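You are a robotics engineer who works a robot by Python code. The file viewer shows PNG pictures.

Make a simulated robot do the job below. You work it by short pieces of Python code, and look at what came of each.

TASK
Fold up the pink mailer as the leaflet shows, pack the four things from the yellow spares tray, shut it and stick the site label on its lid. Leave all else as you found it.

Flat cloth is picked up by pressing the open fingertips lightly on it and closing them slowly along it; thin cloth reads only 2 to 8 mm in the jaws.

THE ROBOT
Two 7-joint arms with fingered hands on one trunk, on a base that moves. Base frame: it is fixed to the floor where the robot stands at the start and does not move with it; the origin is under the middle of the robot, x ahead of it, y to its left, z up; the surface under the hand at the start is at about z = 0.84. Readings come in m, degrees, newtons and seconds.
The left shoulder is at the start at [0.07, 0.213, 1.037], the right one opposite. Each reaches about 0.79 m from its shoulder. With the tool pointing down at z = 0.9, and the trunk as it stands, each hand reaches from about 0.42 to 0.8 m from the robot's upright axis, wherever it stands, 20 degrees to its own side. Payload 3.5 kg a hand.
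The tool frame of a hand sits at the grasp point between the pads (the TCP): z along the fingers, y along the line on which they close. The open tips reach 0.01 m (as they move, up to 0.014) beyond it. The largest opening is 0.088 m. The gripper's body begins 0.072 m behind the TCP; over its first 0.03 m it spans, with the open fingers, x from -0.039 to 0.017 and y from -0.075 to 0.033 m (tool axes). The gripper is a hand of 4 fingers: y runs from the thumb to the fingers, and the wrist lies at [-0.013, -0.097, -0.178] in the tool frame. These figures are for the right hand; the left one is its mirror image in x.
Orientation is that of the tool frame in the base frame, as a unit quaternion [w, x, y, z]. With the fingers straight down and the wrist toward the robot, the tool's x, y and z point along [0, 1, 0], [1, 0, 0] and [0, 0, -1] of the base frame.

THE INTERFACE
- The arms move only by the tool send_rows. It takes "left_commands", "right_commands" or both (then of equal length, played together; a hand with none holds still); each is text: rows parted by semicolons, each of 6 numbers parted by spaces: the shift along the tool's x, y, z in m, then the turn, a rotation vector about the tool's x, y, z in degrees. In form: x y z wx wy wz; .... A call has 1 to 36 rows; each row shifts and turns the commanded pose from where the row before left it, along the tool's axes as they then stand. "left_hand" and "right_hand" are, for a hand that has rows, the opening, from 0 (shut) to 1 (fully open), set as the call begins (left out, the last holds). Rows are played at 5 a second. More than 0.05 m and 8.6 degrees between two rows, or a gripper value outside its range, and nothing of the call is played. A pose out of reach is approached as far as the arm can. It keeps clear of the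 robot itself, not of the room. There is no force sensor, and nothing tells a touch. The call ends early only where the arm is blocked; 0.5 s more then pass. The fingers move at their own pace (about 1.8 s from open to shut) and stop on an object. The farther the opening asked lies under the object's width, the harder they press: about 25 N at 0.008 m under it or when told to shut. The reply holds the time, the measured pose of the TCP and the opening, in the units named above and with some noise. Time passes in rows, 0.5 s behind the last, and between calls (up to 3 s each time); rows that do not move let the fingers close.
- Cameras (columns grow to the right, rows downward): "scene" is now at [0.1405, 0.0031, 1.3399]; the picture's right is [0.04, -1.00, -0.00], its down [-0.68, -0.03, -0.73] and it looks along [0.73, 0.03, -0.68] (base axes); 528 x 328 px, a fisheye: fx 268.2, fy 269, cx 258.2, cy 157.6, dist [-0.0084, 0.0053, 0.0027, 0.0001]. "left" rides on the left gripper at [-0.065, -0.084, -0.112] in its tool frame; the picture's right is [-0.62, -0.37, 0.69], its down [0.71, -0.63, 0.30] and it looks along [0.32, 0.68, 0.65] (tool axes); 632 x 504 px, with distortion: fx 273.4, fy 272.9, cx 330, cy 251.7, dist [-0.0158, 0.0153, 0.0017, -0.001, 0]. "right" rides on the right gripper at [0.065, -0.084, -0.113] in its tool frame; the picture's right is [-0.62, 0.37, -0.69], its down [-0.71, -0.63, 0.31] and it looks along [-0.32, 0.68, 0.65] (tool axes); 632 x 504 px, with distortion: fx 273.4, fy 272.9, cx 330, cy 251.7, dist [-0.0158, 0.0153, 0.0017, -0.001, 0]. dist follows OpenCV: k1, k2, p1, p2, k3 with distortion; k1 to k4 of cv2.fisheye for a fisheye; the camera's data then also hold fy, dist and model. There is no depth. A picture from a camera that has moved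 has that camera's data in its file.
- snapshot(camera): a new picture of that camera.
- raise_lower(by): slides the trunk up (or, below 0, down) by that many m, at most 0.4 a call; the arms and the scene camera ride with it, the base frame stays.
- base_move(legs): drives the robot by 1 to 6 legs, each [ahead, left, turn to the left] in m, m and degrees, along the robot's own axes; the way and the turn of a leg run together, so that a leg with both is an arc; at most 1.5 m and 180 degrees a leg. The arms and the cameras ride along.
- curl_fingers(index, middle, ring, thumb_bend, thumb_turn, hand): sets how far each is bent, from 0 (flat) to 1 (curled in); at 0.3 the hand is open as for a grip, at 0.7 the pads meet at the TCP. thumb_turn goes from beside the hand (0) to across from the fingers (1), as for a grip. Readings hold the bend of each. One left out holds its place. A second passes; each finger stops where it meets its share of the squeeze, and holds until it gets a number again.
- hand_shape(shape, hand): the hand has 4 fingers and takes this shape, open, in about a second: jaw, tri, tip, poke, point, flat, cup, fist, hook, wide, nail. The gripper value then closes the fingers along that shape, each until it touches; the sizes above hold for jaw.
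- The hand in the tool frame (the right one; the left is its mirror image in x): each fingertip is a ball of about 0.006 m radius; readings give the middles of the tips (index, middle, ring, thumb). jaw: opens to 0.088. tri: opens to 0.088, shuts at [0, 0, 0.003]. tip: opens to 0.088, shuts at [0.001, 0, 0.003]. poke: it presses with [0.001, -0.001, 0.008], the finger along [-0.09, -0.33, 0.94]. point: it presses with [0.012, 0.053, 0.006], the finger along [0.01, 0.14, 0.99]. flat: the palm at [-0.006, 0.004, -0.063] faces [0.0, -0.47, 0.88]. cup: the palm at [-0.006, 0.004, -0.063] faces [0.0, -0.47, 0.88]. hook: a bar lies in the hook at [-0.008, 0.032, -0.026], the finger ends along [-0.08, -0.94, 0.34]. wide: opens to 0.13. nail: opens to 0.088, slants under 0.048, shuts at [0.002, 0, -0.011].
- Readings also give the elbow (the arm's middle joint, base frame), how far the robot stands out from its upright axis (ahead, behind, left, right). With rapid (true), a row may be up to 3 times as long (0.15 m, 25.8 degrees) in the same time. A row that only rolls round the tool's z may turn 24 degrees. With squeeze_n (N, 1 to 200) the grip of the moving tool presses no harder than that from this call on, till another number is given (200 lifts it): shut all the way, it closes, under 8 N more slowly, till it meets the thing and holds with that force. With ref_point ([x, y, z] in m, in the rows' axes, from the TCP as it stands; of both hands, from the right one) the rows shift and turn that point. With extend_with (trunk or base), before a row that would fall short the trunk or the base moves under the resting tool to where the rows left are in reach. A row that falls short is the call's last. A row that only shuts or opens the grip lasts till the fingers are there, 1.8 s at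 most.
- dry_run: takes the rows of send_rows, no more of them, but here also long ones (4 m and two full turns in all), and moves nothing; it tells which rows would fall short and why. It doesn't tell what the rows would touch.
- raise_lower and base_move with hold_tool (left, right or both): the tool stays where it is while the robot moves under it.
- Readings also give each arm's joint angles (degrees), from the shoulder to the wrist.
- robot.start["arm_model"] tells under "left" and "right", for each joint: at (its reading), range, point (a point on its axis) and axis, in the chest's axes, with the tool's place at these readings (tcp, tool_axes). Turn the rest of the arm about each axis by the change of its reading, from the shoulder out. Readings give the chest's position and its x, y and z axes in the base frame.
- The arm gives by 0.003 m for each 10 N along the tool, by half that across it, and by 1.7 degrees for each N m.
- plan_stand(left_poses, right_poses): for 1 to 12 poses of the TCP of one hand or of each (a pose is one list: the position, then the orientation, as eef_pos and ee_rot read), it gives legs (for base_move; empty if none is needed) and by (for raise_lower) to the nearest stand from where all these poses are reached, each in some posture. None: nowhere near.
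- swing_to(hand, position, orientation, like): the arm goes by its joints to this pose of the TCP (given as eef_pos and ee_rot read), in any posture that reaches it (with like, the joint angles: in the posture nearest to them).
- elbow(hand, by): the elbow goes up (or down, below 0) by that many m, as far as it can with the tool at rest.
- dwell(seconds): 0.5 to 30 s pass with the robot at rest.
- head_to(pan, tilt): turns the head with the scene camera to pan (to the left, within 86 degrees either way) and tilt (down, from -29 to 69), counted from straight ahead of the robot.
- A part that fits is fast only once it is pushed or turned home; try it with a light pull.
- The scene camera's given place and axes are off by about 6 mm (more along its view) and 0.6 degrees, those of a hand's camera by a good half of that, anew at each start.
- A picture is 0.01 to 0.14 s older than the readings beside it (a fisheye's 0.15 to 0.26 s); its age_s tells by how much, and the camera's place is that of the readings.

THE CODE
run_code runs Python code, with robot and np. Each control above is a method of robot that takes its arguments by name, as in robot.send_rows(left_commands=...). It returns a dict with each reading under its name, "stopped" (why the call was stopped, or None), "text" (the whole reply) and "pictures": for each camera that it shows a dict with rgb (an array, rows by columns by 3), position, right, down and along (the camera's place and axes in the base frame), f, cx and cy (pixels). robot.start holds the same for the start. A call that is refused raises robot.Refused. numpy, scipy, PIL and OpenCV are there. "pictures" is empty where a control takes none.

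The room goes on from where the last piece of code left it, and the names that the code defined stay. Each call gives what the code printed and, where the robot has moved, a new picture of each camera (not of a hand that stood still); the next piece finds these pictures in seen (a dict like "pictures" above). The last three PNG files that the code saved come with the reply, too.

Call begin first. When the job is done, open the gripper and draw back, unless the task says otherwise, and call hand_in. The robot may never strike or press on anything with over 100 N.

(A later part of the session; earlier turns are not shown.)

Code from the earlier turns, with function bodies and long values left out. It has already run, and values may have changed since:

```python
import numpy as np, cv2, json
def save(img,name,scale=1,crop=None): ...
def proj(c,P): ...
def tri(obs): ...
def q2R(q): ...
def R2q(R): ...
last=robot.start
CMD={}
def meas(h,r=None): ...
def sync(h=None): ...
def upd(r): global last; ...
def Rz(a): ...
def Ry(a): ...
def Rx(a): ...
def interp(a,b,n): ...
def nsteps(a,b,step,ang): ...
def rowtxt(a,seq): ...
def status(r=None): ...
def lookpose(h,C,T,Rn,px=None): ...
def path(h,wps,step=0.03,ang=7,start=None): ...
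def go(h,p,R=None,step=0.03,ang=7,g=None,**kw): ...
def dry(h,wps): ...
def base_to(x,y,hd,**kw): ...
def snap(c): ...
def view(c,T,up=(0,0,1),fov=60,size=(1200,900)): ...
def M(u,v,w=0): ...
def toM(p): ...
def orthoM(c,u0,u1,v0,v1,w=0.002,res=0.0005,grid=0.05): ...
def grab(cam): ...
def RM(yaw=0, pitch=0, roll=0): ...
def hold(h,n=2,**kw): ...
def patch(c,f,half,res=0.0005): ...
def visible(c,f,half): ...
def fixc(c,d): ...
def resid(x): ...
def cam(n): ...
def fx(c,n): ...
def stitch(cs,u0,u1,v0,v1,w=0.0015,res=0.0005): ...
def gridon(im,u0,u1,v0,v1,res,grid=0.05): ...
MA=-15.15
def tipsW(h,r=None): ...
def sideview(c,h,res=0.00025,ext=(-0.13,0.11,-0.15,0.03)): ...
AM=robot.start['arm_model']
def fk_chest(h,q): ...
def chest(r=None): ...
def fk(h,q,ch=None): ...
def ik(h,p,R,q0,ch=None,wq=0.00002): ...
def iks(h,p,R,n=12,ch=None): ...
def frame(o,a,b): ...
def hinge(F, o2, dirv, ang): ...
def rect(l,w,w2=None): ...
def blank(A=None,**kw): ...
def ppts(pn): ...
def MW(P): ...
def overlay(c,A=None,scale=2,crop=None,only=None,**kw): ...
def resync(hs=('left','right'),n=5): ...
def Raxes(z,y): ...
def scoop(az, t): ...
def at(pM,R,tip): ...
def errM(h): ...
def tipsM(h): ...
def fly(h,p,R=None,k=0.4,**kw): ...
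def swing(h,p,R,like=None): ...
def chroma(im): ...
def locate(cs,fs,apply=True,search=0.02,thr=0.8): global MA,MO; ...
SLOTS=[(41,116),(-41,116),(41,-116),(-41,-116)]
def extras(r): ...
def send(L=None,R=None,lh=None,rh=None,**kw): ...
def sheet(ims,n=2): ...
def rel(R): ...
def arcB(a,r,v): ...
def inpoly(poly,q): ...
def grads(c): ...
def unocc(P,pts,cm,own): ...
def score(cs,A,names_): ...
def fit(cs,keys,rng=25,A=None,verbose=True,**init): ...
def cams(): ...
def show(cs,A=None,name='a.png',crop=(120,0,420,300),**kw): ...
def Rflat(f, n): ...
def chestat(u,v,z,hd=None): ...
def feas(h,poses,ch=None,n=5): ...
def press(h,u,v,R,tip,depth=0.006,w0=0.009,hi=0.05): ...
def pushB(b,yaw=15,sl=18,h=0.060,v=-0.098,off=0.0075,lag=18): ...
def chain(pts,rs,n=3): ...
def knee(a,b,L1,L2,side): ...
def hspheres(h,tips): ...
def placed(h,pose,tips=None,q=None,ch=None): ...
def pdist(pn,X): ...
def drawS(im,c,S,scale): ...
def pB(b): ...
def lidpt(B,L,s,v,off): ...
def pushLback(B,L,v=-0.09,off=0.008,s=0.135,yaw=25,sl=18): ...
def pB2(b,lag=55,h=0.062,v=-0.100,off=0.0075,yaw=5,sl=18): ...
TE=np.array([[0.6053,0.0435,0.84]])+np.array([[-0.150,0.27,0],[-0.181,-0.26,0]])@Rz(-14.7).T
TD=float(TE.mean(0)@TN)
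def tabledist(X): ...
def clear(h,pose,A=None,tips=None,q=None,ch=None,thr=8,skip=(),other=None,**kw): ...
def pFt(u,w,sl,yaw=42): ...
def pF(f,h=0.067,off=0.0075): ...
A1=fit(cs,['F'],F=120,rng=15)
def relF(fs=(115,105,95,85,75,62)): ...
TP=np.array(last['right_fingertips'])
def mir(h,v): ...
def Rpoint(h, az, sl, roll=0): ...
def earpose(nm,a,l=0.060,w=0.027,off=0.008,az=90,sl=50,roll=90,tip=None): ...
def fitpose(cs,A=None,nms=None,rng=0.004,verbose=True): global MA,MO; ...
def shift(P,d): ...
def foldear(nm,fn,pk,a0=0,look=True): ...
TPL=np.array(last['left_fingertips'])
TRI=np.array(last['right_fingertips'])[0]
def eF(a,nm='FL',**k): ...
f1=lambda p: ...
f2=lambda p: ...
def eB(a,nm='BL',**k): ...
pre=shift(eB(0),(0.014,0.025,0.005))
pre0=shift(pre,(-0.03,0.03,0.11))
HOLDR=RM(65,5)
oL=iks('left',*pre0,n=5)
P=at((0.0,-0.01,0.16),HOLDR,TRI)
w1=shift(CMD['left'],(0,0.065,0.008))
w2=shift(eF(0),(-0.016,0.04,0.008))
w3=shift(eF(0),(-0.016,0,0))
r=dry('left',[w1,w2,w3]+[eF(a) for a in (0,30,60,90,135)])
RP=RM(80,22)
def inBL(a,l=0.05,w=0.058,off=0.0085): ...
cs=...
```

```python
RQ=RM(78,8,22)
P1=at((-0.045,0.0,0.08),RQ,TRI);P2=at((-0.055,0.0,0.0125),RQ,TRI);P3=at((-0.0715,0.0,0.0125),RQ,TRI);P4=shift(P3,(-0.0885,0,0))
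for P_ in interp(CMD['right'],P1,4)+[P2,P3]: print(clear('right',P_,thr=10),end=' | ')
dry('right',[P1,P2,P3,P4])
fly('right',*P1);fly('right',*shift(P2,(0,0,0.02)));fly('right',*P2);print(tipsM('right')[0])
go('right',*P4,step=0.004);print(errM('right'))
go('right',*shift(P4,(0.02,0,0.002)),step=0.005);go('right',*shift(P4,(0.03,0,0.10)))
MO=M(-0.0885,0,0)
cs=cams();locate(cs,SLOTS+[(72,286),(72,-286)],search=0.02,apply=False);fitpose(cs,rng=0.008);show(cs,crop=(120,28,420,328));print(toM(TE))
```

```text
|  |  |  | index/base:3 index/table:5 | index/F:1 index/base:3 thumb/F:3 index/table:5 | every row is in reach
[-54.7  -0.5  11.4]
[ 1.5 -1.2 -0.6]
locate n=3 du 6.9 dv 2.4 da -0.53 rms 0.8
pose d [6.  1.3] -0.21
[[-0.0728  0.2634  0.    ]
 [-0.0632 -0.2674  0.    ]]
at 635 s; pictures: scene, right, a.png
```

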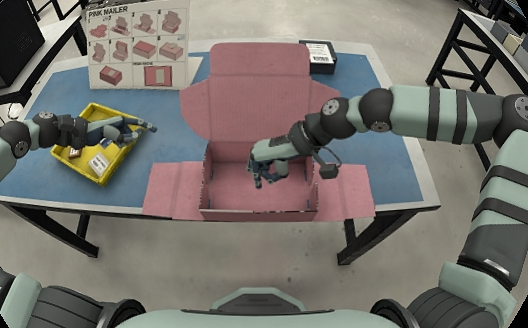

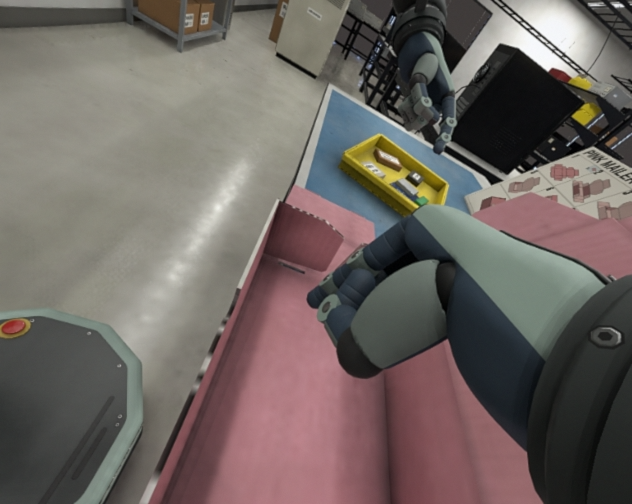

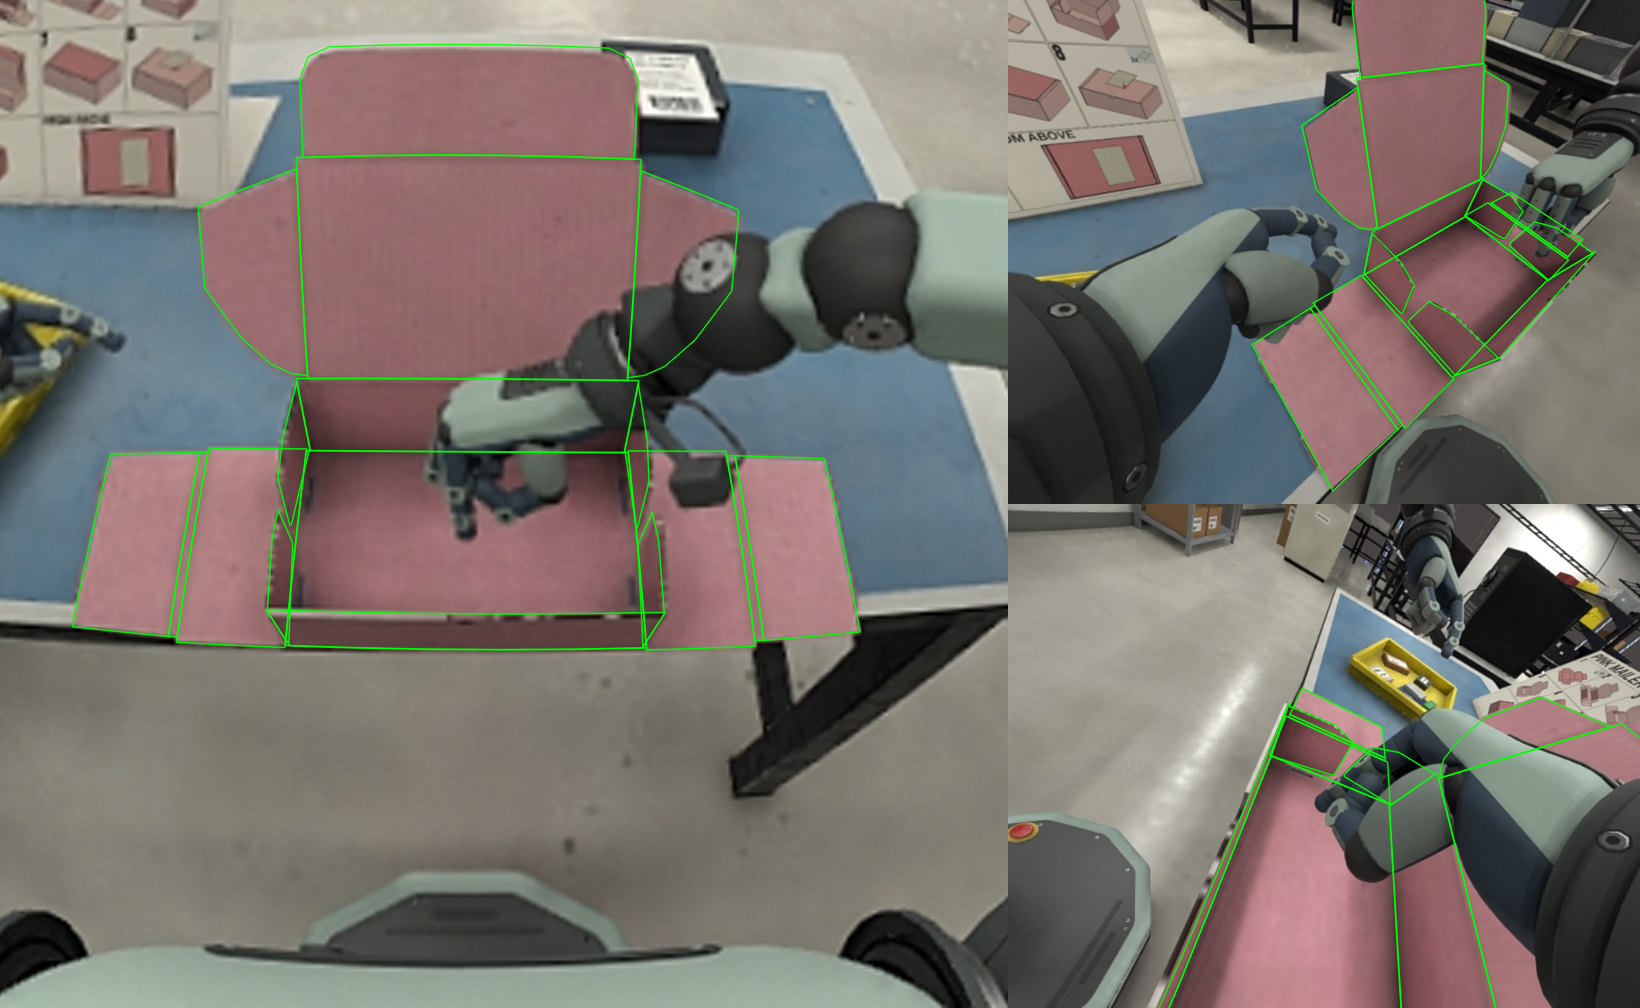

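```python
P2=at((-0.052,0.02,0.0125),RQ,TRI);P4=at((-0.0715-0.017,0.02,0.0125),RQ,TRI)
fly('right',*shift(P2,(0.005,0,0.04)));fly('right',*P2);go('right',*P4,step=0.003)
go('right',*shift(P4,(0.02,0,0.002)),step=0.005);go('right',*shift(P4,(0.035,0,0.11)))
go('right',*shift(P4,(0.06,-0.20,0.15)))
MO=M(-0.012,0,0)
go('left',*shift(CMD['left'],(0.0,0.0,0.02)))
b=M(-0.585,0.0);base_to(b[0],b[1],-18.5);upd(robot.head_to(pan=0,tilt=52))
cs=cams();fitpose(cs,rng=0.006);ANG=fit(cs,['F','B','L','FL','FR','BL','BR'],rng=5);show(cs);print(toM(TE));status()
```

```text
large err right [ 2.8  1.  -3.5]
pose d [-1.   2.5] 0.48
{'F': 83.5, 'B': 81.5, 'L': -22.5, 'FL': 92.5, 'FR': 84.5, 'BL': 89.5, 'BR': 88.5}
[[-0.0576  0.2614  0.    ]
 [-0.0524 -0.2695  0.    ]]
left pos [0.4229 0.3611 1.0251] err [-0.0005  0.0001  0.0002] angerr 0.0 open 0.0808 point q [164.4, 71.7, 8.9, 112.7, 21.8, -39.9, -28.6]
right pos [ 0.26   -0.0313  1.0049] err [-0.0005  0.0002  0.0003] angerr 0.2 open 0.0002 poke q [136.1, 59.0, 40.7, 110.0, 30.1, -51.8, -87.3]
t 648.8 base [-0.0561, 0.2722, -18.4] chest [-0.0525, 0.2674, 1.1385] stopped None
at 649 s; pictures: scene, right, left, a.png
```

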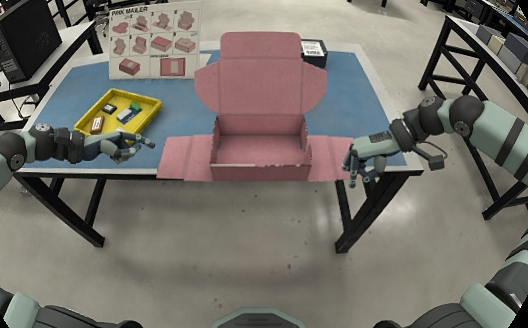

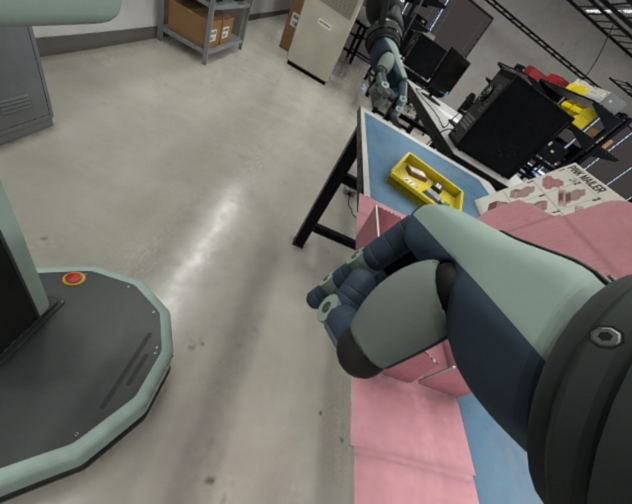

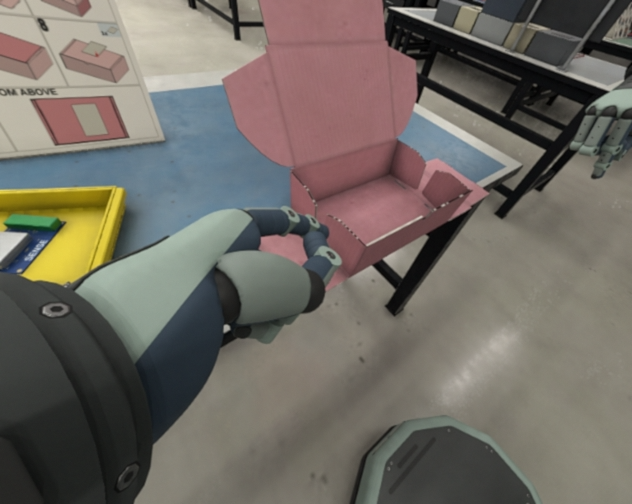

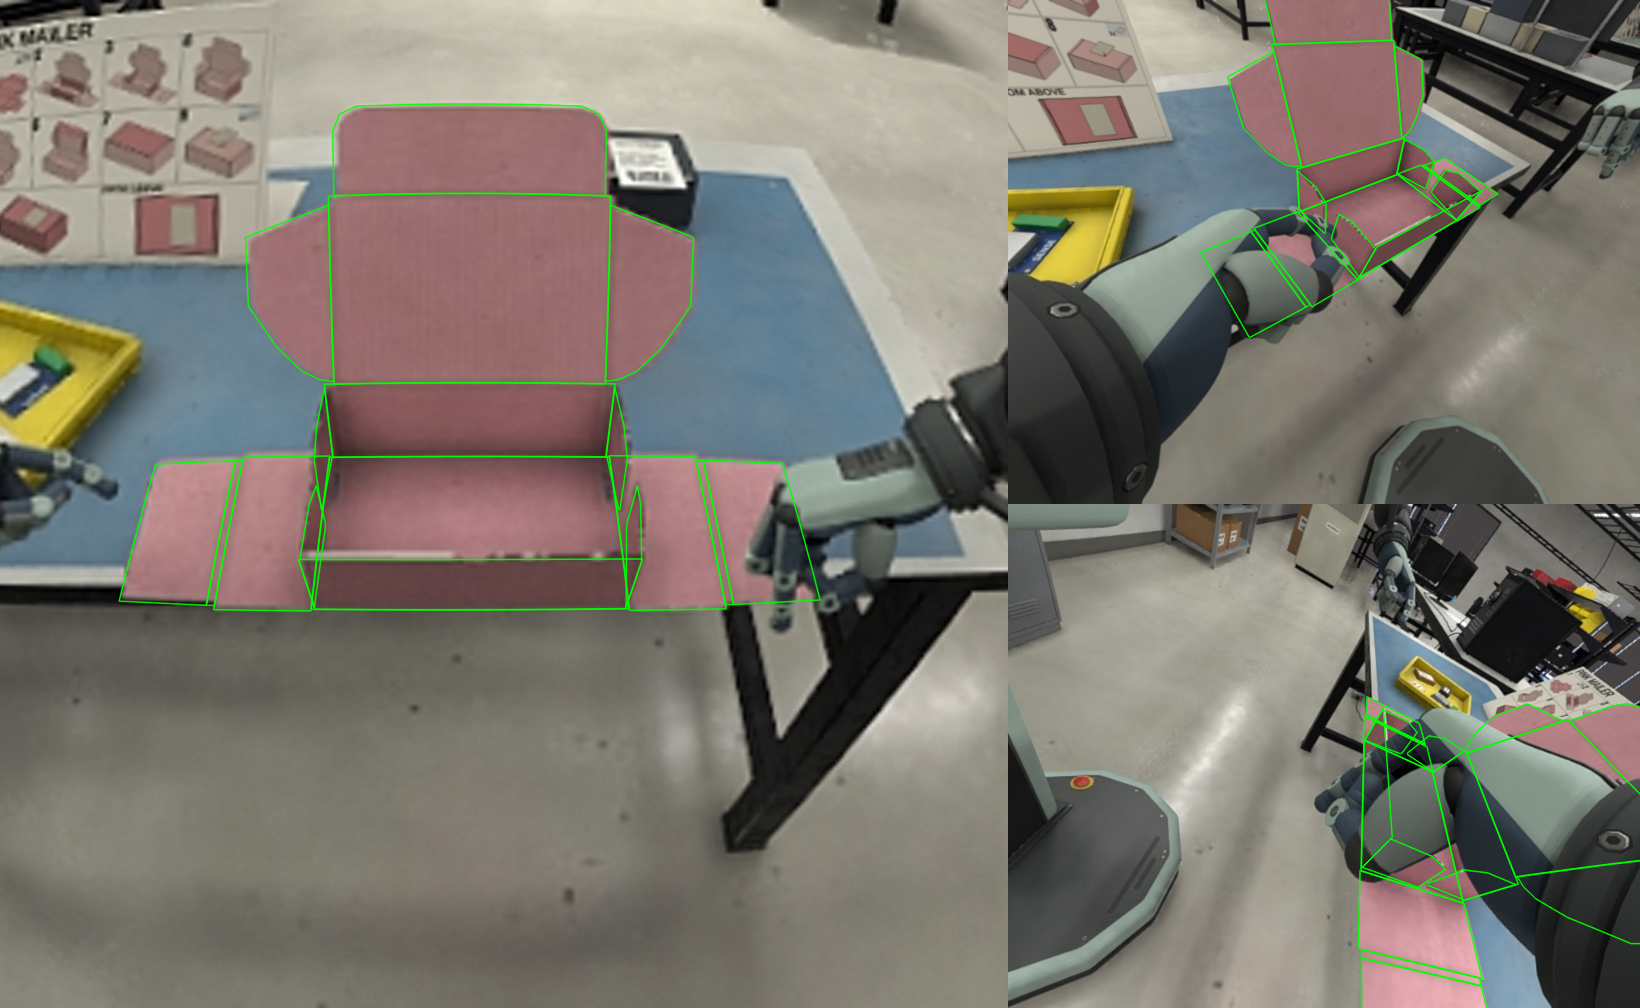

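```python
TD-=0.002
def sidepose(k,a,h=0.066,off=0.008,u=None,az=None,sl=None,roll=90):
    hd='left' if k=='L' else 'right';sv=1 if k=='L' else -1;r=np.radians(a)
    if u is None: u=np.interp(a,[0,18,50],[-0.069,-0.066,-0.02])
    if az is None: az=np.interp(a,[0,18,60],[45,45,75])
    if sl is None: sl=np.interp(a,[0,18,50,90],[0,0,12,25])
    return at((u,sv*(0.1233+h*np.cos(r)+off*np.sin(r)),0.0015+h*np.sin(r)-off*np.cos(r)),Rpoint(hd,az,sl,roll),TPL[0] if k=='L' else TP[0])
preL=[shift(sidepose('L',-4),(-0.035,0.02,0.06)),shift(sidepose('L',-4),(-0.035,0.02,0)),sidepose('L',-4)]
for P_ in preL: print(clear('left',P_))
for a in (0,10,20,30,40,50,70,90): print(a,clear('left',sidepose('L',a),SL=a))
r=feas('left',preL+[sidepose('L',a) for a in (20,50,90)]);print(r)
dry('right',[at((-0.005,-0.02,0.15),HOLDR,TRI),at((-0.005,-0.02,0.003),HOLDR,TRI)])
```

```text
index/table:2 index/IL:3 index/PL:3 index/SL:3
0 index/IL:-2 index/PL:-2 index/SL:-2 index/table:2
10 index/SL:-1 index/IL:1 index/PL:1 index/table:4
20 index/SL:0 index/PL:2 index/IL:4
30 index/SL:0 thumb/PL:0 thumb/IL:1 thumb/SL:1 index/PL:3 index/IL:6
40 index/SL:1 thumb/PL:2 thumb/IL:3 thumb/SL:3 index/PL:4 index/IL:8
50 index/SL:1 index/PL:5 thumb/IL:7 thumb/PL:7
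70 index/SL:1 index/PL:6
90 index/SL:2 index/PL:6
(array([19., 13., 17., 22., 44., 38.]), array([[ 57.,  66.,  52., 118., -65.,   7., -41.],
       [ 49.,  58.,  54., 104., -71.,   5., -36.],
       [ 51.,  53.,  56., 100., -67.,   9., -33.],
       [ 57.,  58.,  55., 106., -62.,   9., -34.],
       [ 81.,  63.,  53., 100., -27., -11., -21.],
       [ 97.,  60.,  51., 106.,  -4.,  -8., -20.]]))
every row is in reach
at 649 s; pictures: scene
```

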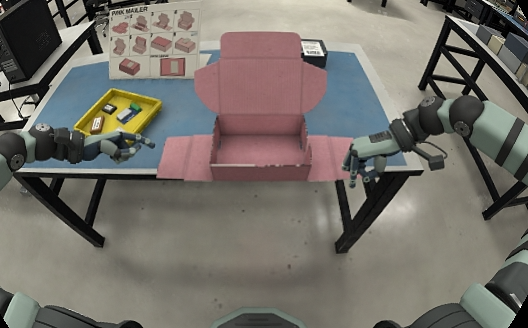

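```python
fly('right',*at((-0.02,-0.04,0.15),HOLDR,TRI));press('right',-0.005,-0.0,HOLDR,TRI,depth=0.006,hi=0.09)
dry('left',[shift(preL[0],(0,0.02,0.08))]+preL)
fly('left',*shift(preL[0],(0,0.02,0.08)))
for P_ in preL[:2]: fly('left',*P_)
go('left',*preL[2],step=0.005);print(errM('left'),tipsM('left')[0])
send(L=path('left',[sidepose('L',a) for a in (0,6,12,18,26,34)],step=0.004,ang=4));print(errM('left'),tipsM('left')[0],errM('right'))
cs=cams();A1=fit(cs,['SL'],SL=30,rng=20);show(cs,A1)
```

```text
press right [1.9 0.1 5.3] [-3.1 -1.2  9.2]
every row is in reach
[ 1.1  0.4 -0.7] [-66.6 192.9 -10. ]
EXTRA {'left hand out of reach, approached as far as the arm can': 'row 14 (row 14: joint 1, 2 at its end (1 is at the shoulder); short by 0.003 m and 1.0 degrees)'}
STOPPED None
Traceback (most recent call last):
  File "code90", line 7, in <module>
    send(L=path('left',[sidepose('L',a) for a in (0,6,12,18,26,34)],step=0.004,ang=4));print(errM('left'),tipsM('left')[0],errM('right'))
    ~~~~^^^^^^^^^^^^^^^^^^^^^^^^^^^^^^^^^^^^^^^^^^^^^^^^^^^^^^^^^^^^^^^^^^^^^^^^^^^^^^
  File "code30", line 27, in send
    raise RuntimeError('stopped')
RuntimeError: stopped
at 666 s; pictures: scene, right, left
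```

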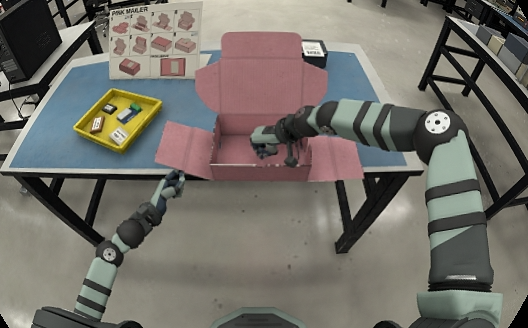

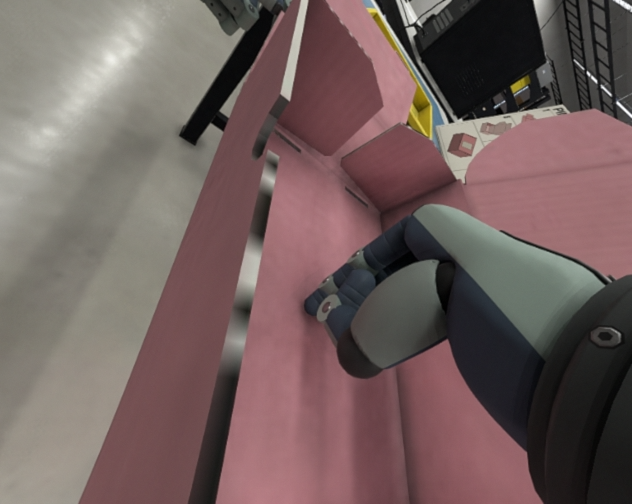

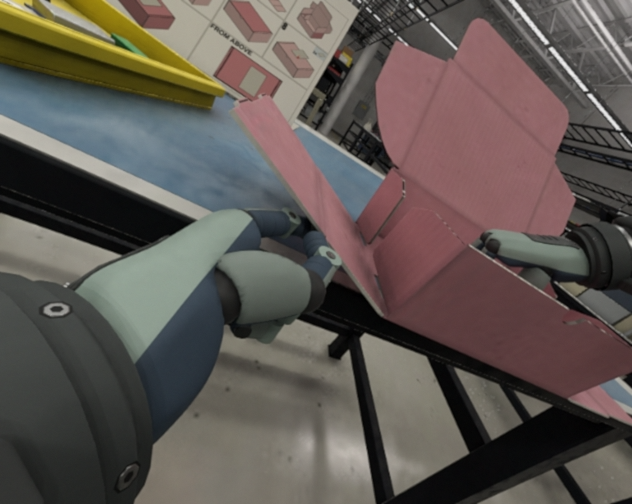

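```python
status()
cs=cams()
for c,n in zip(cs,['s','l','r']):
    save(c['rgb'],n+'.png',2 if n=='s' else 1.5)
print(ANG, MO, MA)
import inspect
```

```text
left pos [0.4596 0.2712 0.8561] err [0. 0. 0.] angerr 0.0 open 0.0 point q [169.3, 146.0, -3.7, 109.1, 21.8, -2.0, -62.1]
right pos [0.4979 0.0765 0.8493] err [0.0012 0.0002 0.0033] angerr 0.2 open 0.0002 poke q [101.1, 16.7, 49.5, 75.5, 11.5, -16.4, -79.7]
t 665.6 base [-0.056, 0.2722, -18.4] chest [-0.0508, 0.2688, 1.1399] stopped None
{'F': 83.5, 'B': 81.5, 'FL': 92.5, 'FR': 84.5, 'BL': 89.5, 'BR': 88.5, 'SL': 0, 'SR': 0, 'PL': 0, 'PR': 0, 'IL': 0, 'IR': 0, 'L': -22.5, 'WL': 0, 'WR': 0.5, 'T': 2.0} [0.4999 0.0767 0.84  ] -18.604457239536085
at 666 s; pictures: s.png, l.png, r.png
```

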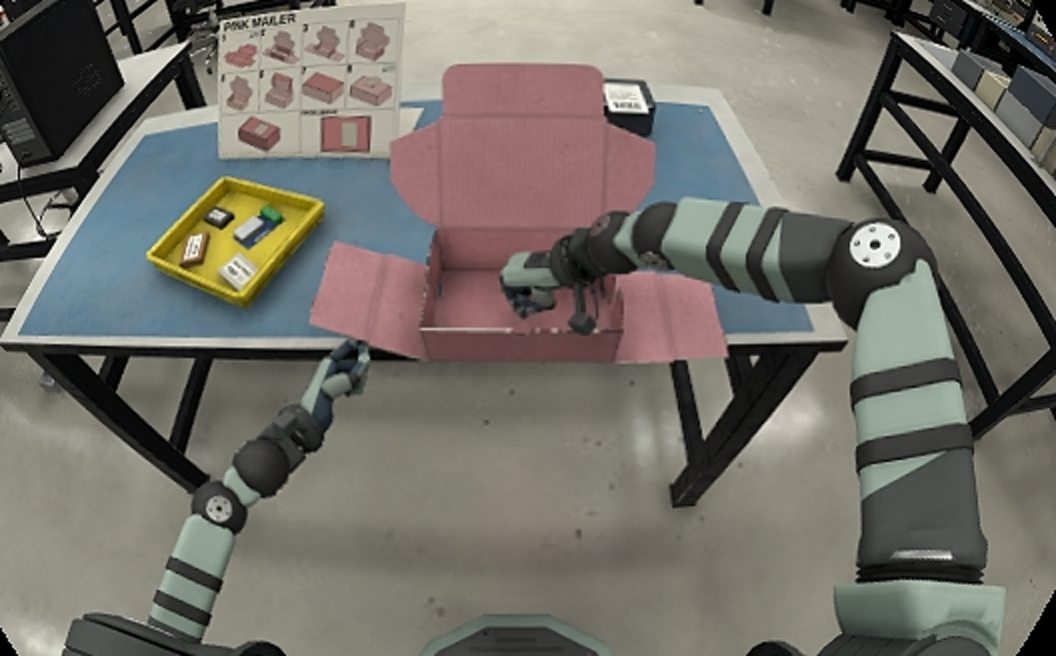

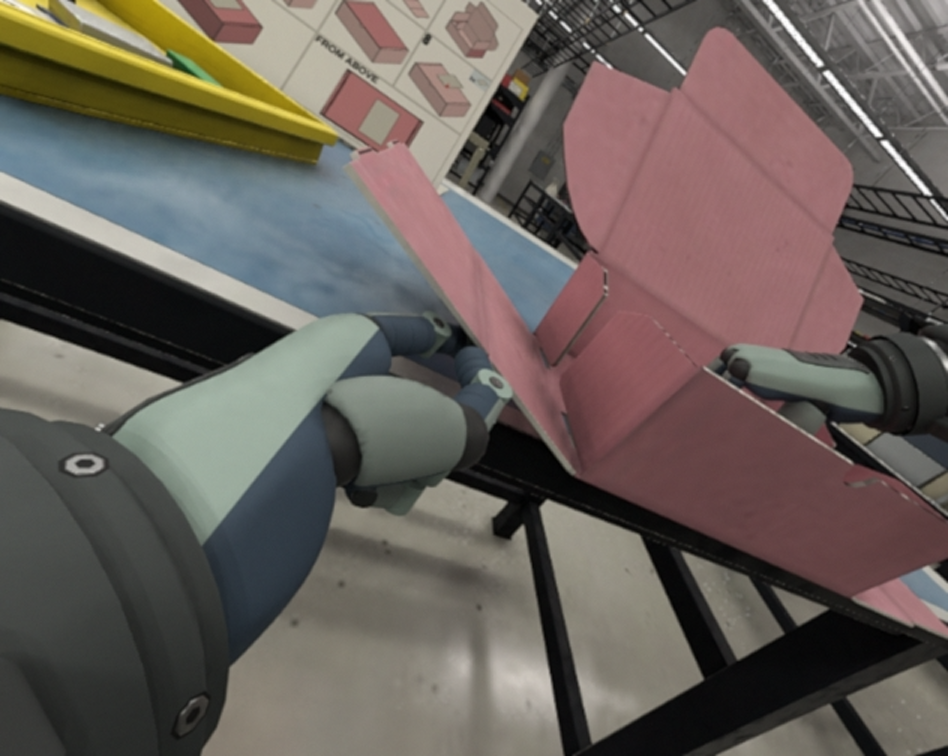

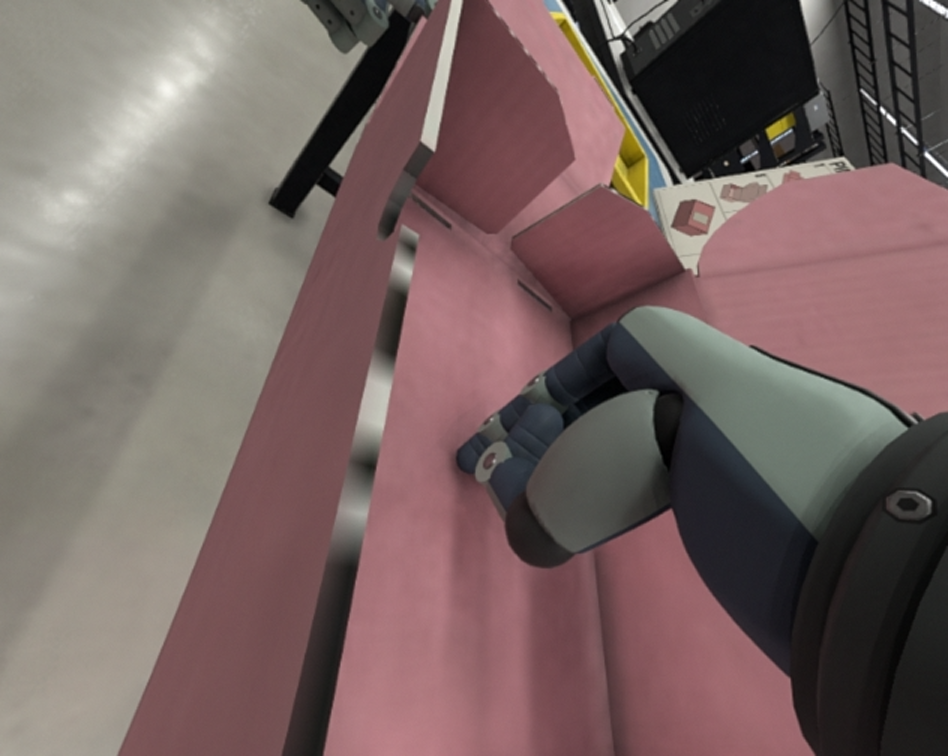

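```python
A=fit(cs,['SL'],rng=20,SL=25)
ANG['SL']=A['SL']
print(last.keys())
print(last.get('left'))
r=upd(robot.elbow(hand='left',by=0.15))
print(r['text'][:1500])
status()
print(tipsM('left'))
```

```text
{'SL': 28.0}
dict_keys(['stopped', 'text', 'time_s', 'left_eef_pos', 'left_ee_rot', 'left_opening', 'left_shape', 'left_bend', 'left_fingertips', 'left_joint angles', 'left_elbow', 'left hand out of reach, approached as far as the arm can', 'right_eef_pos', 'right_ee_rot', 'right_opening', 'right_shape', 'right_bend', 'right_fingertips', 'right_joint angles', 'right_elbow', "left joints allow a turn about the tool's z of", 'trunk travel left (down, up)', 'robot x, y, heading', 'stands out', 'chest position', 'chest axes', 'head pan, tilt', 'pictures'])
None
time_s: 666.4
left_eef_pos: [0.4598, 0.2714, 0.856]
left_ee_rot: [0.465, 0.519, 0.543, -0.468]
left_opening: 0.0
left_shape: point
left_bend: [0.29, 1.0, 1.0, 0.99, 0.87]
left_fingertips: [[-0.0123, 0.0526, 0.0], [0.0086, -0.0071, -0.0484], [0.021, -0.0071, -0.0519], [-0.0148, 0.0262, -0.0223]]
left_joint angles: [169.3, 146.0, -3.7, 109.2, 21.7, -1.9, -61.9]
left_elbow: [0.114, 0.6067, 0.8931]
left hand out of reach, approached as far as the arm can: row 1
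right_eef_pos: [0.4981, 0.0767, 0.8492]
right_ee_rot: [0.018, 0.374, 0.926, 0.041]
right_opening: 0.0002
right_shape: poke
right_bend: [0.75, 0.93, 0.95, 1.0, 1.0]
right_fingertips: [[0.0027, -0.0071, -0.0008], [-0.0072, -0.0038, -0.0391], [-0.0208, -0.0061, -0.0459], [0.005, -0.0037, -0.0343]]
right_joint angles: [101.1, 16.7, 49.5, 75.5, 11.5, -16.4, -79.7]
right_elbow: [0.1971, -0.1059, 1.1748]
trunk travel left (down, up): [-0.702, 0.138]
robot x, y, heading: [-0.056, 0.2722, -18.4]
stands out: [0.628, 0.265, 0.448, 0.353]
chest position: [-0.0511, 0.267, 1.1375]
chest axes: [[0.9479, -0.3187, -0.0024], [0.3187, 0.9479, -0.0012], [0.0027, 0.0004, 1.0]]
head pan, tilt: [0.0, 52.1]
left pos [0.4598 0.2714 0.856 ] err [ 0.0002  0.0002 -0.0001] angerr 0.4 open 0.0 point q [169.3, 146.0, -3.7, 109.2, 21.7, -1.9, -61.9]
right pos [0.4981 0.0767 0.8492] err [0.0014 0.0004 0.0032] angerr 0.2 open 0.0002 poke q [101.1, 16.7, 49.5, 75.5, 11.5, -16.4, -79.7]
t 666.4 base [-0.056, 0.2722, -18.4] chest [-0.0511, 0.267, 1.1375] stopped None
[[ -49.9  188.3   26.8]
 [-123.6  215.5   13.9]
 [-125.6  220.2    2.1]
 [ -82.   199.8   32.9]]
at 666 s; pictures: scene
```

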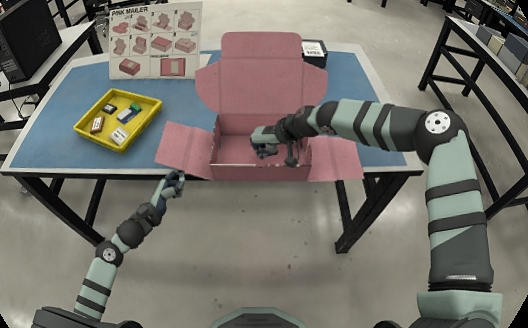

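```python
sync('left')
for az,sl1 in [(45,10),(35,10),(45,25),(30,25)]:
    ps=[sidepose('L',a,az=az,sl=np.interp(a,[28,90],[4,sl1])) for a in [32,40,50,60,70,80,88]]
    print('az',az,sl1)
    dry('left',ps)
    print([clear('left',p,SL=a,thr=4,other=placed('right',CMD['right'])) for p,a in zip(ps[::2],[32,50,70,88])])
```

```text
az 45 10
left hand would fall short: row 2, 3, 5, 6, 7 (row 2: joint 1, 2 at its end (1 is at the shoulder); short by 0.011 m and 1.0 degrees; another posture of the arm reaches the last pose; with extend_with the robot looks for a place from which the rows are in reach)
['thumb/PL:-2 thumb/SL:-2 index/SL:0 thumb/IL:1 index/PL:3', 'thumb/SL:-5 thumb/PL:-1 index/SL:1 thumb/IL:3', 'thumb/SL:-3 thumb/PL:-1 index/SL:2 thumb/IL:4', 'thumb/PL:0 thumb/SL:0 index/SL:3']
az 35 10
left hand would fall short: row 2, 3, 4, 5, 6, 7 (row 2: joint 1, 2 at its end (1 is at the shoulder); short by 0.015 m and 1.0 degrees; another posture of the arm reaches the last pose; with extend_with the robot looks for a place from which the rows are in reach)
['thumb/SL:-5 thumb/PL:-2 index/SL:0 index/PL:3', 'thumb/SL:-10 thumb/PL:-2 index/SL:1 thumb/IL:3', 'thumb/SL:-10 thumb/PL:-4 index/SL:2 middle/SL:2 thumb/IL:3', 'thumb/SL:-9 thumb/PL:-6 thumb/FL:-2 middle/SL:-1 thumb/F:0 thumb/IL:0 middle/F:2 middle/FL:2 index/SL:3']
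az 45 25
left hand would fall short: row 2, 3, 4, 5, 6, 7 (row 2: joint 1, 2 at its end (1 is at the shoulder); short by 0.011 m and 2.0 degrees; another posture of the arm reaches the last pose; with extend_with the robot looks for a place from which the rows are in reach)
['thumb/PL:-2 thumb/SL:-2 index/SL:0 thumb/IL:1 index/PL:3', 'thumb/SL:-7 thumb/PL:-5 thumb/IL:-1 index/SL:1', 'thumb/PL:-6 thumb/SL:-6 thumb/IL:-4 index/SL:2', 'thumb/IL:-3 thumb/PL:-3 thumb/SL:-1 index/SL:2']
az 30 25
left hand would fall short: row 1, 2, 3, 4, 5, 6, 7 (row 1: joint 1, 2 at its end (1 is at the shoulder); short by 0.005 m and 4.0 degrees; another posture of the arm reaches the last pose; with extend_with the robot looks for a place from which the rows are in reach)
['thumb/SL:-7 index/SL:0 thumb/PL:0 index/PL:3', 'thumb/SL:-7 thumb/PL:-5 middle/SL:-1 index/SL:1 thumb/IL:2', 'thumb/PL:-7 thumb/SL:-7 middle/SL:-4 thumb/IL:-2 index/SL:2', 'thumb/IL:-6 thumb/PL:-6 middle/F:-5 middle/FL:-5 middle/SL:-5 thumb/SL:-3 thumb/FL:-1 ring/SL:1 thumb/F:1 middle/PL:2 index/SL:3 ring/F:4 ring/FL:4']
at 666 s; pictures: scene
```

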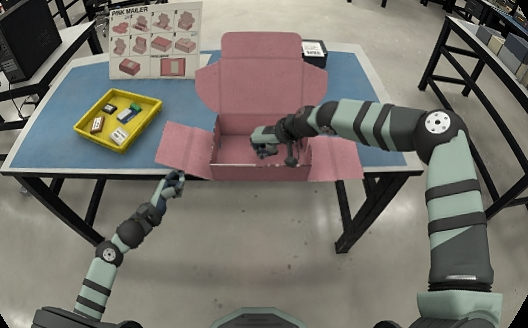

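```python
ps=[sidepose('L',a) for a in [24,18,12,6]]
p6=ps[-1]
out=shift(p6,(-0.06,0.03,0))
dry('left',ps+[out])
seq=[sidepose('L',a) for a in [0,10,18,30,45,60,75,88]]
ch=None
print(feas('left',[shift(seq[0],(-0.06,0.03,0.0))]+seq))
for m,q,e in iks('left',*shift(seq[0],(-0.08,0.04,0.0)),n=12): print(round(m),np.round(q))
print(AM['left']['range'])
```

```text
every row is in reach
(array([14., 20., 22., 23., 37., 41., 46., 41., 38.]), array([[ 43.,  63.,  57., 108., -70.,   1., -40.],
       [ 48.,  56.,  61., 102., -64.,   8., -35.],
       [ 50.,  57.,  61., 105., -62.,   8., -36.],
       [ 51.,  58.,  62., 107., -61.,   9., -36.],
       [ 61.,  64.,  61., 107., -45.,   3., -30.],
       [ 73.,  66.,  61., 103., -27.,  -8., -24.],
       [ 82.,  64.,  60.,  98., -15., -19., -23.],
       [ 88.,  64.,  60., 103.,  -7., -13., -23.],
       [ 91.,  63.,  60., 106.,  -0.,  -8., -23.]]))
18 [ 30.  67.  72. 111. -66.  -4. -43.]
15 [147. 132. -16. 115. -15. -15. -59.]
12 [ 40.  65.  57. 110. -72.  -2. -41.]
9 [ 44.  64.  52. 110. -75.  -1. -40.]
7 [ 48.  62.  47. 109. -77.   0. -40.]
6 [ 48.  62.  47. 109. -78.   0. -40.]
3 [144. 144.  -1. 115.   3. -15. -66.]
2 [ 53.  59.  38. 108. -82.   3. -38.]
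1 [ 53.  59.  37. 108. -83.   3. -38.]
1 [ 53.  59.  37. 108. -83.   3. -38.]
[[-66.0, 170.0], [-23.0, 147.0], [-147.0, 147.0], [2.0, 144.0], [-84.0, 84.0], [-115.0, 115.0], [-172.0, 172.0]]
at 666 s; pictures: scene
```

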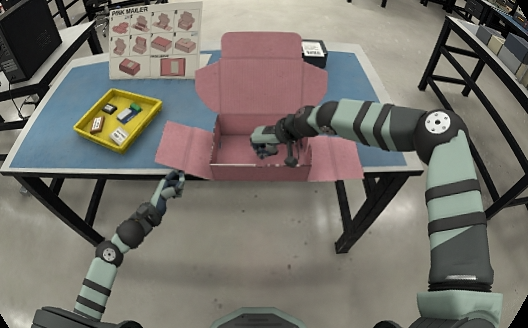

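```python
send(L=path('left',ps+[out],step=0.015))
far=shift(p6,(-0.16,0.10,0.0))
dry('left',[far])
for m,q,e in iks('left',*far,n=12)[:5]: print(round(m),np.round(q))
far2=shift(p6,(-0.13,0.08,0.05))
for m,q,e in iks('left',*far2,n=12)[:5]: print(round(m),np.round(q))
status()
```

```text
every row is in reach
29 [128. 115. -19. 115. -42. -26. -48.]
27 [125. 120. -11. 115. -34. -28. -51.]
22 [123. 125.  -4. 116. -25. -29. -54.]
20 [123. 127.  -2. 116. -22. -29. -54.]
14 [123. 133.   4. 116. -13. -29. -57.]
19 [133. 103. -25. 125. -50. -15. -47.]
19 [126. 107. -15. 125. -43. -16. -48.]
18 [122. 122.   2. 126. -23. -18. -53.]
18 [122. 124.   3. 126. -21. -18. -53.]
11 [ 54.  80.  39. 123. -73. -10. -43.]
left pos [0.3992 0.3201 0.831 ] err [ 0.0009 -0.0009  0.0005] angerr 0.2 open 0.0804 point q [151.9, 133.9, -16.0, 114.4, -11.6, -11.3, -60.2]
right pos [0.4956 0.0755 0.8489] err [-0.0011 -0.0008  0.0029] angerr 0.2 open 0.0002 poke q [101.0, 16.6, 49.4, 75.3, 11.5, -16.5, -79.8]
t 668.6 base [-0.0561, 0.2722, -18.4] chest [-0.0535, 0.2675, 1.1404] stopped None
at 669 s; pictures: scene, left
```

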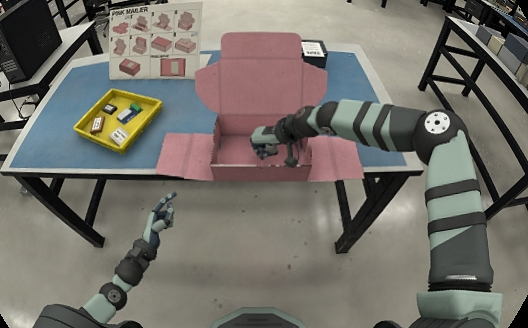

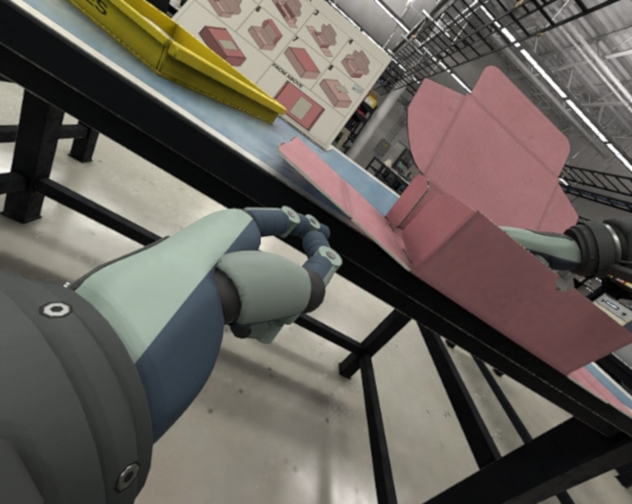

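```python
print(last['left_bend'],last['left_fingertips'],TPL)
fly('left',*far)
tgt=shift(p6,(-0.14,0.08,0.03))
sol=iks('left',*tgt,n=30)
for m,q,e in sol[:12]: print(round(m),np.round(q))
status()
```

```text
[0.29, 1.0, 1.0, 0.99, 0.87] [[-0.0123, 0.0526, 0.0], [0.0086, -0.0071, -0.0484], [0.021, -0.0071, -0.0519], [-0.0148, 0.0262, -0.0223]] [[-0.0101  0.0506  0.002 ]
 [ 0.0086 -0.0071 -0.0484]
 [ 0.021  -0.0071 -0.0519]
 [-0.0148  0.0262 -0.0223]]
23 [-21.  79. 121. 121. -59. -15. -46.]
22 [135. 107. -28. 122. -48. -18. -49.]
22 [128. 112. -17. 122. -41. -19. -50.]
21 [125. 116. -11. 123. -35. -20. -52.]
21 [125. 116. -10. 123. -34. -20. -52.]
21 [125. 117. -10. 123. -34. -20. -52.]
21 [124. 122.  -4. 123. -26. -20. -54.]
21 [124. 122.  -3. 123. -25. -21. -54.]
21 [123. 126.   0. 123. -20. -21. -55.]
19 [123. 128.   2. 123. -18. -21. -56.]
19 [  0.  80.  97. 121. -65. -14. -45.]
16 [ 13.  80.  82. 120. -68. -13. -44.]
left pos [0.327  0.4196 0.8311] err [0.0007 0.0002 0.0004] angerr 0.1 open 0.0804 point q [122.6, 125.9, -3.1, 116.1, -24.4, -28.5, -54.3]
right pos [0.4977 0.0766 0.8486] err [0.001  0.0003 0.0026] angerr 0.2 open 0.0002 poke q [100.9, 16.6, 49.5, 75.2, 11.5, -16.6, -79.8]
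t 670.2 base [-0.056, 0.2722, -18.4] chest [-0.0532, 0.268, 1.1404] stopped None
at 670 s; pictures: scene, left
```

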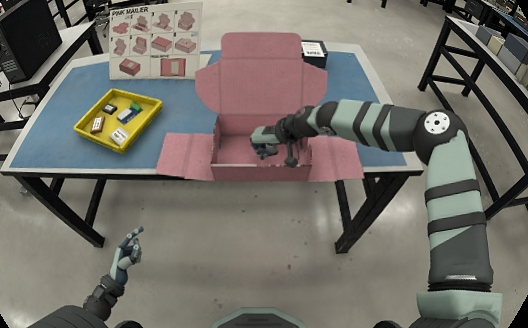

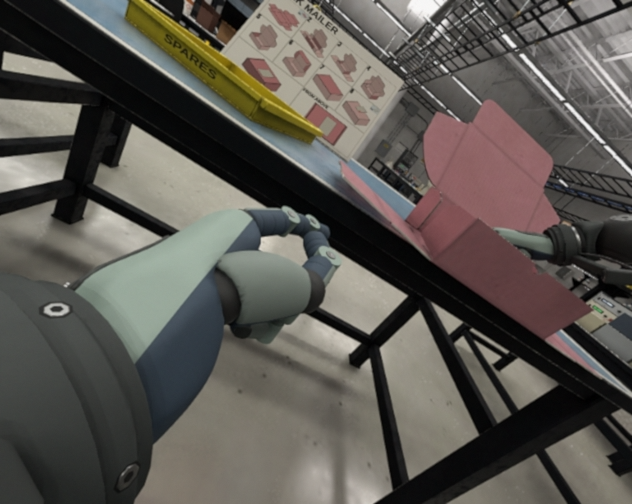

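```python
tgt=shift(p6,(-0.11,0.06,0.02))
sol=iks('left',*tgt,n=40)
for m,q,e in sol[:20]: print(round(m),np.round(q))
try:
    swing('left',*tgt,like=[40,72,55,116,-70,-6,-43])
except robot.Refused as e: print(e)
status();print(last['left_elbow'])
seq=[shift(sidepose('L',0),(-0.03,0.02,0))]+[sidepose('L',a) for a in [0,10,18,30,45,60,75,88]]
dry('left',seq)
```

```text
26 [  1.  75. 104. 118. -58. -10. -46.]
24 [145. 114. -29. 120. -38. -14. -51.]
24 [  7.  75.  96. 118. -60. -10. -46.]
24 [142. 116. -25. 120. -35. -15. -52.]
24 [138. 121. -16. 120. -27. -15. -54.]
23 [137. 124. -12. 120. -23. -16. -55.]
23 [136. 124. -12. 121. -23. -16. -55.]
22 [ 12.  75.  90. 118. -62.  -9. -45.]
20 [ 18.  75.  83. 118. -64.  -9. -45.]
19 [135. 128.  -7. 121. -17. -16. -57.]
19 [135. 128.  -7. 121. -16. -16. -57.]
16 [ 32.  74.  66. 117. -68.  -7. -44.]
13 [ -22.   -5. -133.  117.   71.   -6.  -81.]
12 [ 39.  73.  57. 117. -72.  -6. -43.]
10 [ 44.  72.  50. 117. -74.  -6. -43.]
10 [ -26.   -2. -137.  118.   65.   -8.  -79.]
9 [135. 138.   3. 121.  -3. -17. -61.]
7 [ 49.  70.  43. 116. -77.  -4. -42.]
7 [ 49.  70.  43. 116. -77.  -4. -42.]
6 [ 51.  70.  41. 116. -78.  -4. -42.]
left pos [0.3602 0.3665 0.8505] err [-0.0003  0.0011  0.    ] angerr 0.3 open 0.0804 point q [38.7, 73.2, 56.5, 117.5, -72.3, -6.7, -43.7]
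right pos [0.4957 0.0761 0.85  ] err [-0.001  -0.0002  0.004 ] angerr 0.2 open 0.0002 poke q [101.0, 16.7, 49.4, 75.4, 11.5, -16.5, -79.8]
t 673.3 base [-0.0561, 0.2722, -18.4] chest [-0.0531, 0.2676, 1.1404] stopped None
[0.2222, 0.6917, 1.0438]
every row is in reach
at 673 s; pictures: scene, left
```

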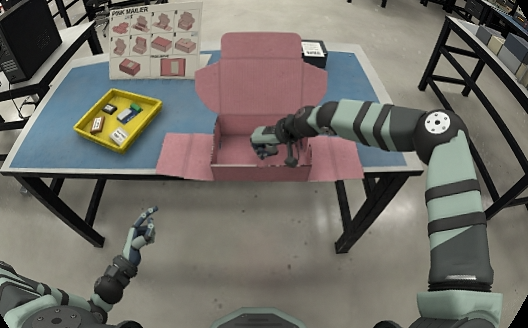

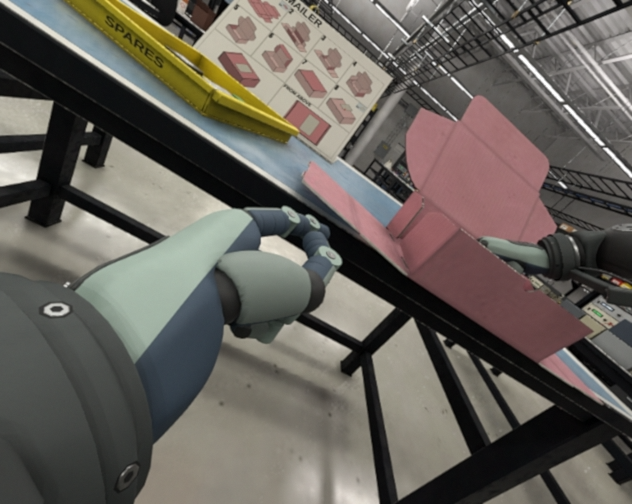

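```python
cs=[fx(seen['scene'],'scene'),fx(seen['left'],'left')]
A=fit(cs,['SL'],rng=12,SL=8);ANG['SL']=A['SL']
for a in [0,10,18,30,45,60,75,88]:
    print(a,clear('left',sidepose('L',a),SL=a,thr=6,other=placed('right',CMD['right'])))
fly('left',*seq[0])
print(tipsM('left'))
```

```text
{'SL': 7.0}
0 index/IL:-2 index/PL:-2 index/SL:-2 index/table:3
10 index/SL:-1 index/PL:0 index/IL:1 index/table:4
18 index/SL:-1 index/PL:2 index/IL:3
30 index/SL:0 thumb/PL:0 thumb/IL:1 thumb/SL:1 index/PL:3 index/IL:6
45 index/SL:0 index/PL:4 thumb/IL:4 thumb/PL:4 thumb/SL:6
60 index/SL:0 index/PL:5
75 index/SL:1 index/PL:5
88 index/SL:1 index/PL:6
[[ -98.   212.1   -4.1]
 [-173.7  229.1  -22.1]
 [-175.7  232.9  -34.2]
 [-131.6  219.7   -0.3]]
at 675 s; pictures: scene, left
```

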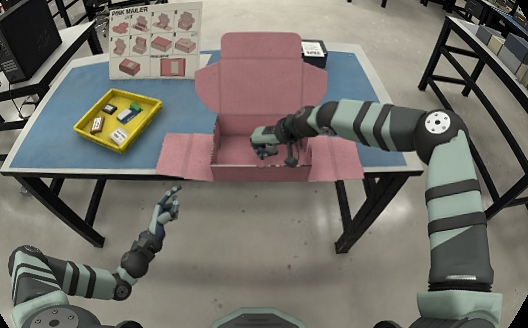

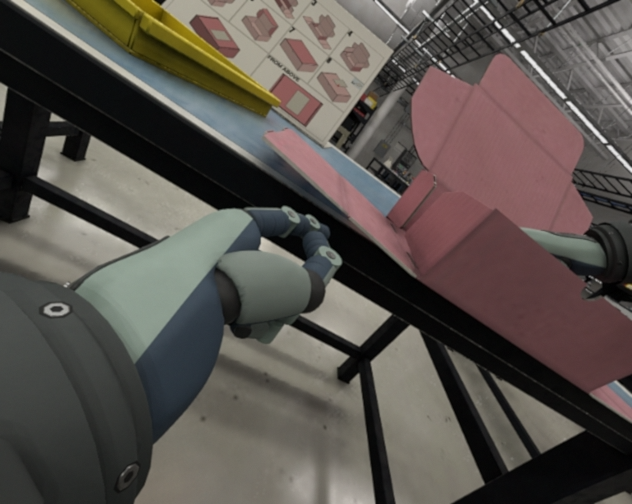

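```python
send(L=path('left',[sidepose('L',a) for a in [0,5,10,18,24,30,38,45,52,60,70]],step=0.008,ang=4))
status();print(tipsM('left')[0])
cs=cams()
A=fit(cs,['SL','F','FL','BL','B'],rng=12,SL=70)
show(cs,A)
```

```text
left pos [0.4847 0.2516 0.8963] err [ 0.0007 -0.0001 -0.0008] angerr 0.4 open 0.0 point q [84.5, 64.8, 61.6, 101.6, -8.5, -14.9, -23.9]
right pos [0.4994 0.0759 0.8501] err [ 0.0027 -0.0004  0.0041] angerr 0.3 open 0.0002 poke q [101.1, 16.8, 49.5, 75.6, 11.4, -16.2, -79.8]
t 679.7 base [-0.056, 0.2722, -18.4] chest [-0.0499, 0.2681, 1.1401] stopped None
[-16.9 154.7  62.3]
{'SL': 70.5, 'F': 88.0, 'FL': 83.0, 'BL': 91.5, 'B': 69.0}
at 680 s; pictures: scene, left, a.png
```

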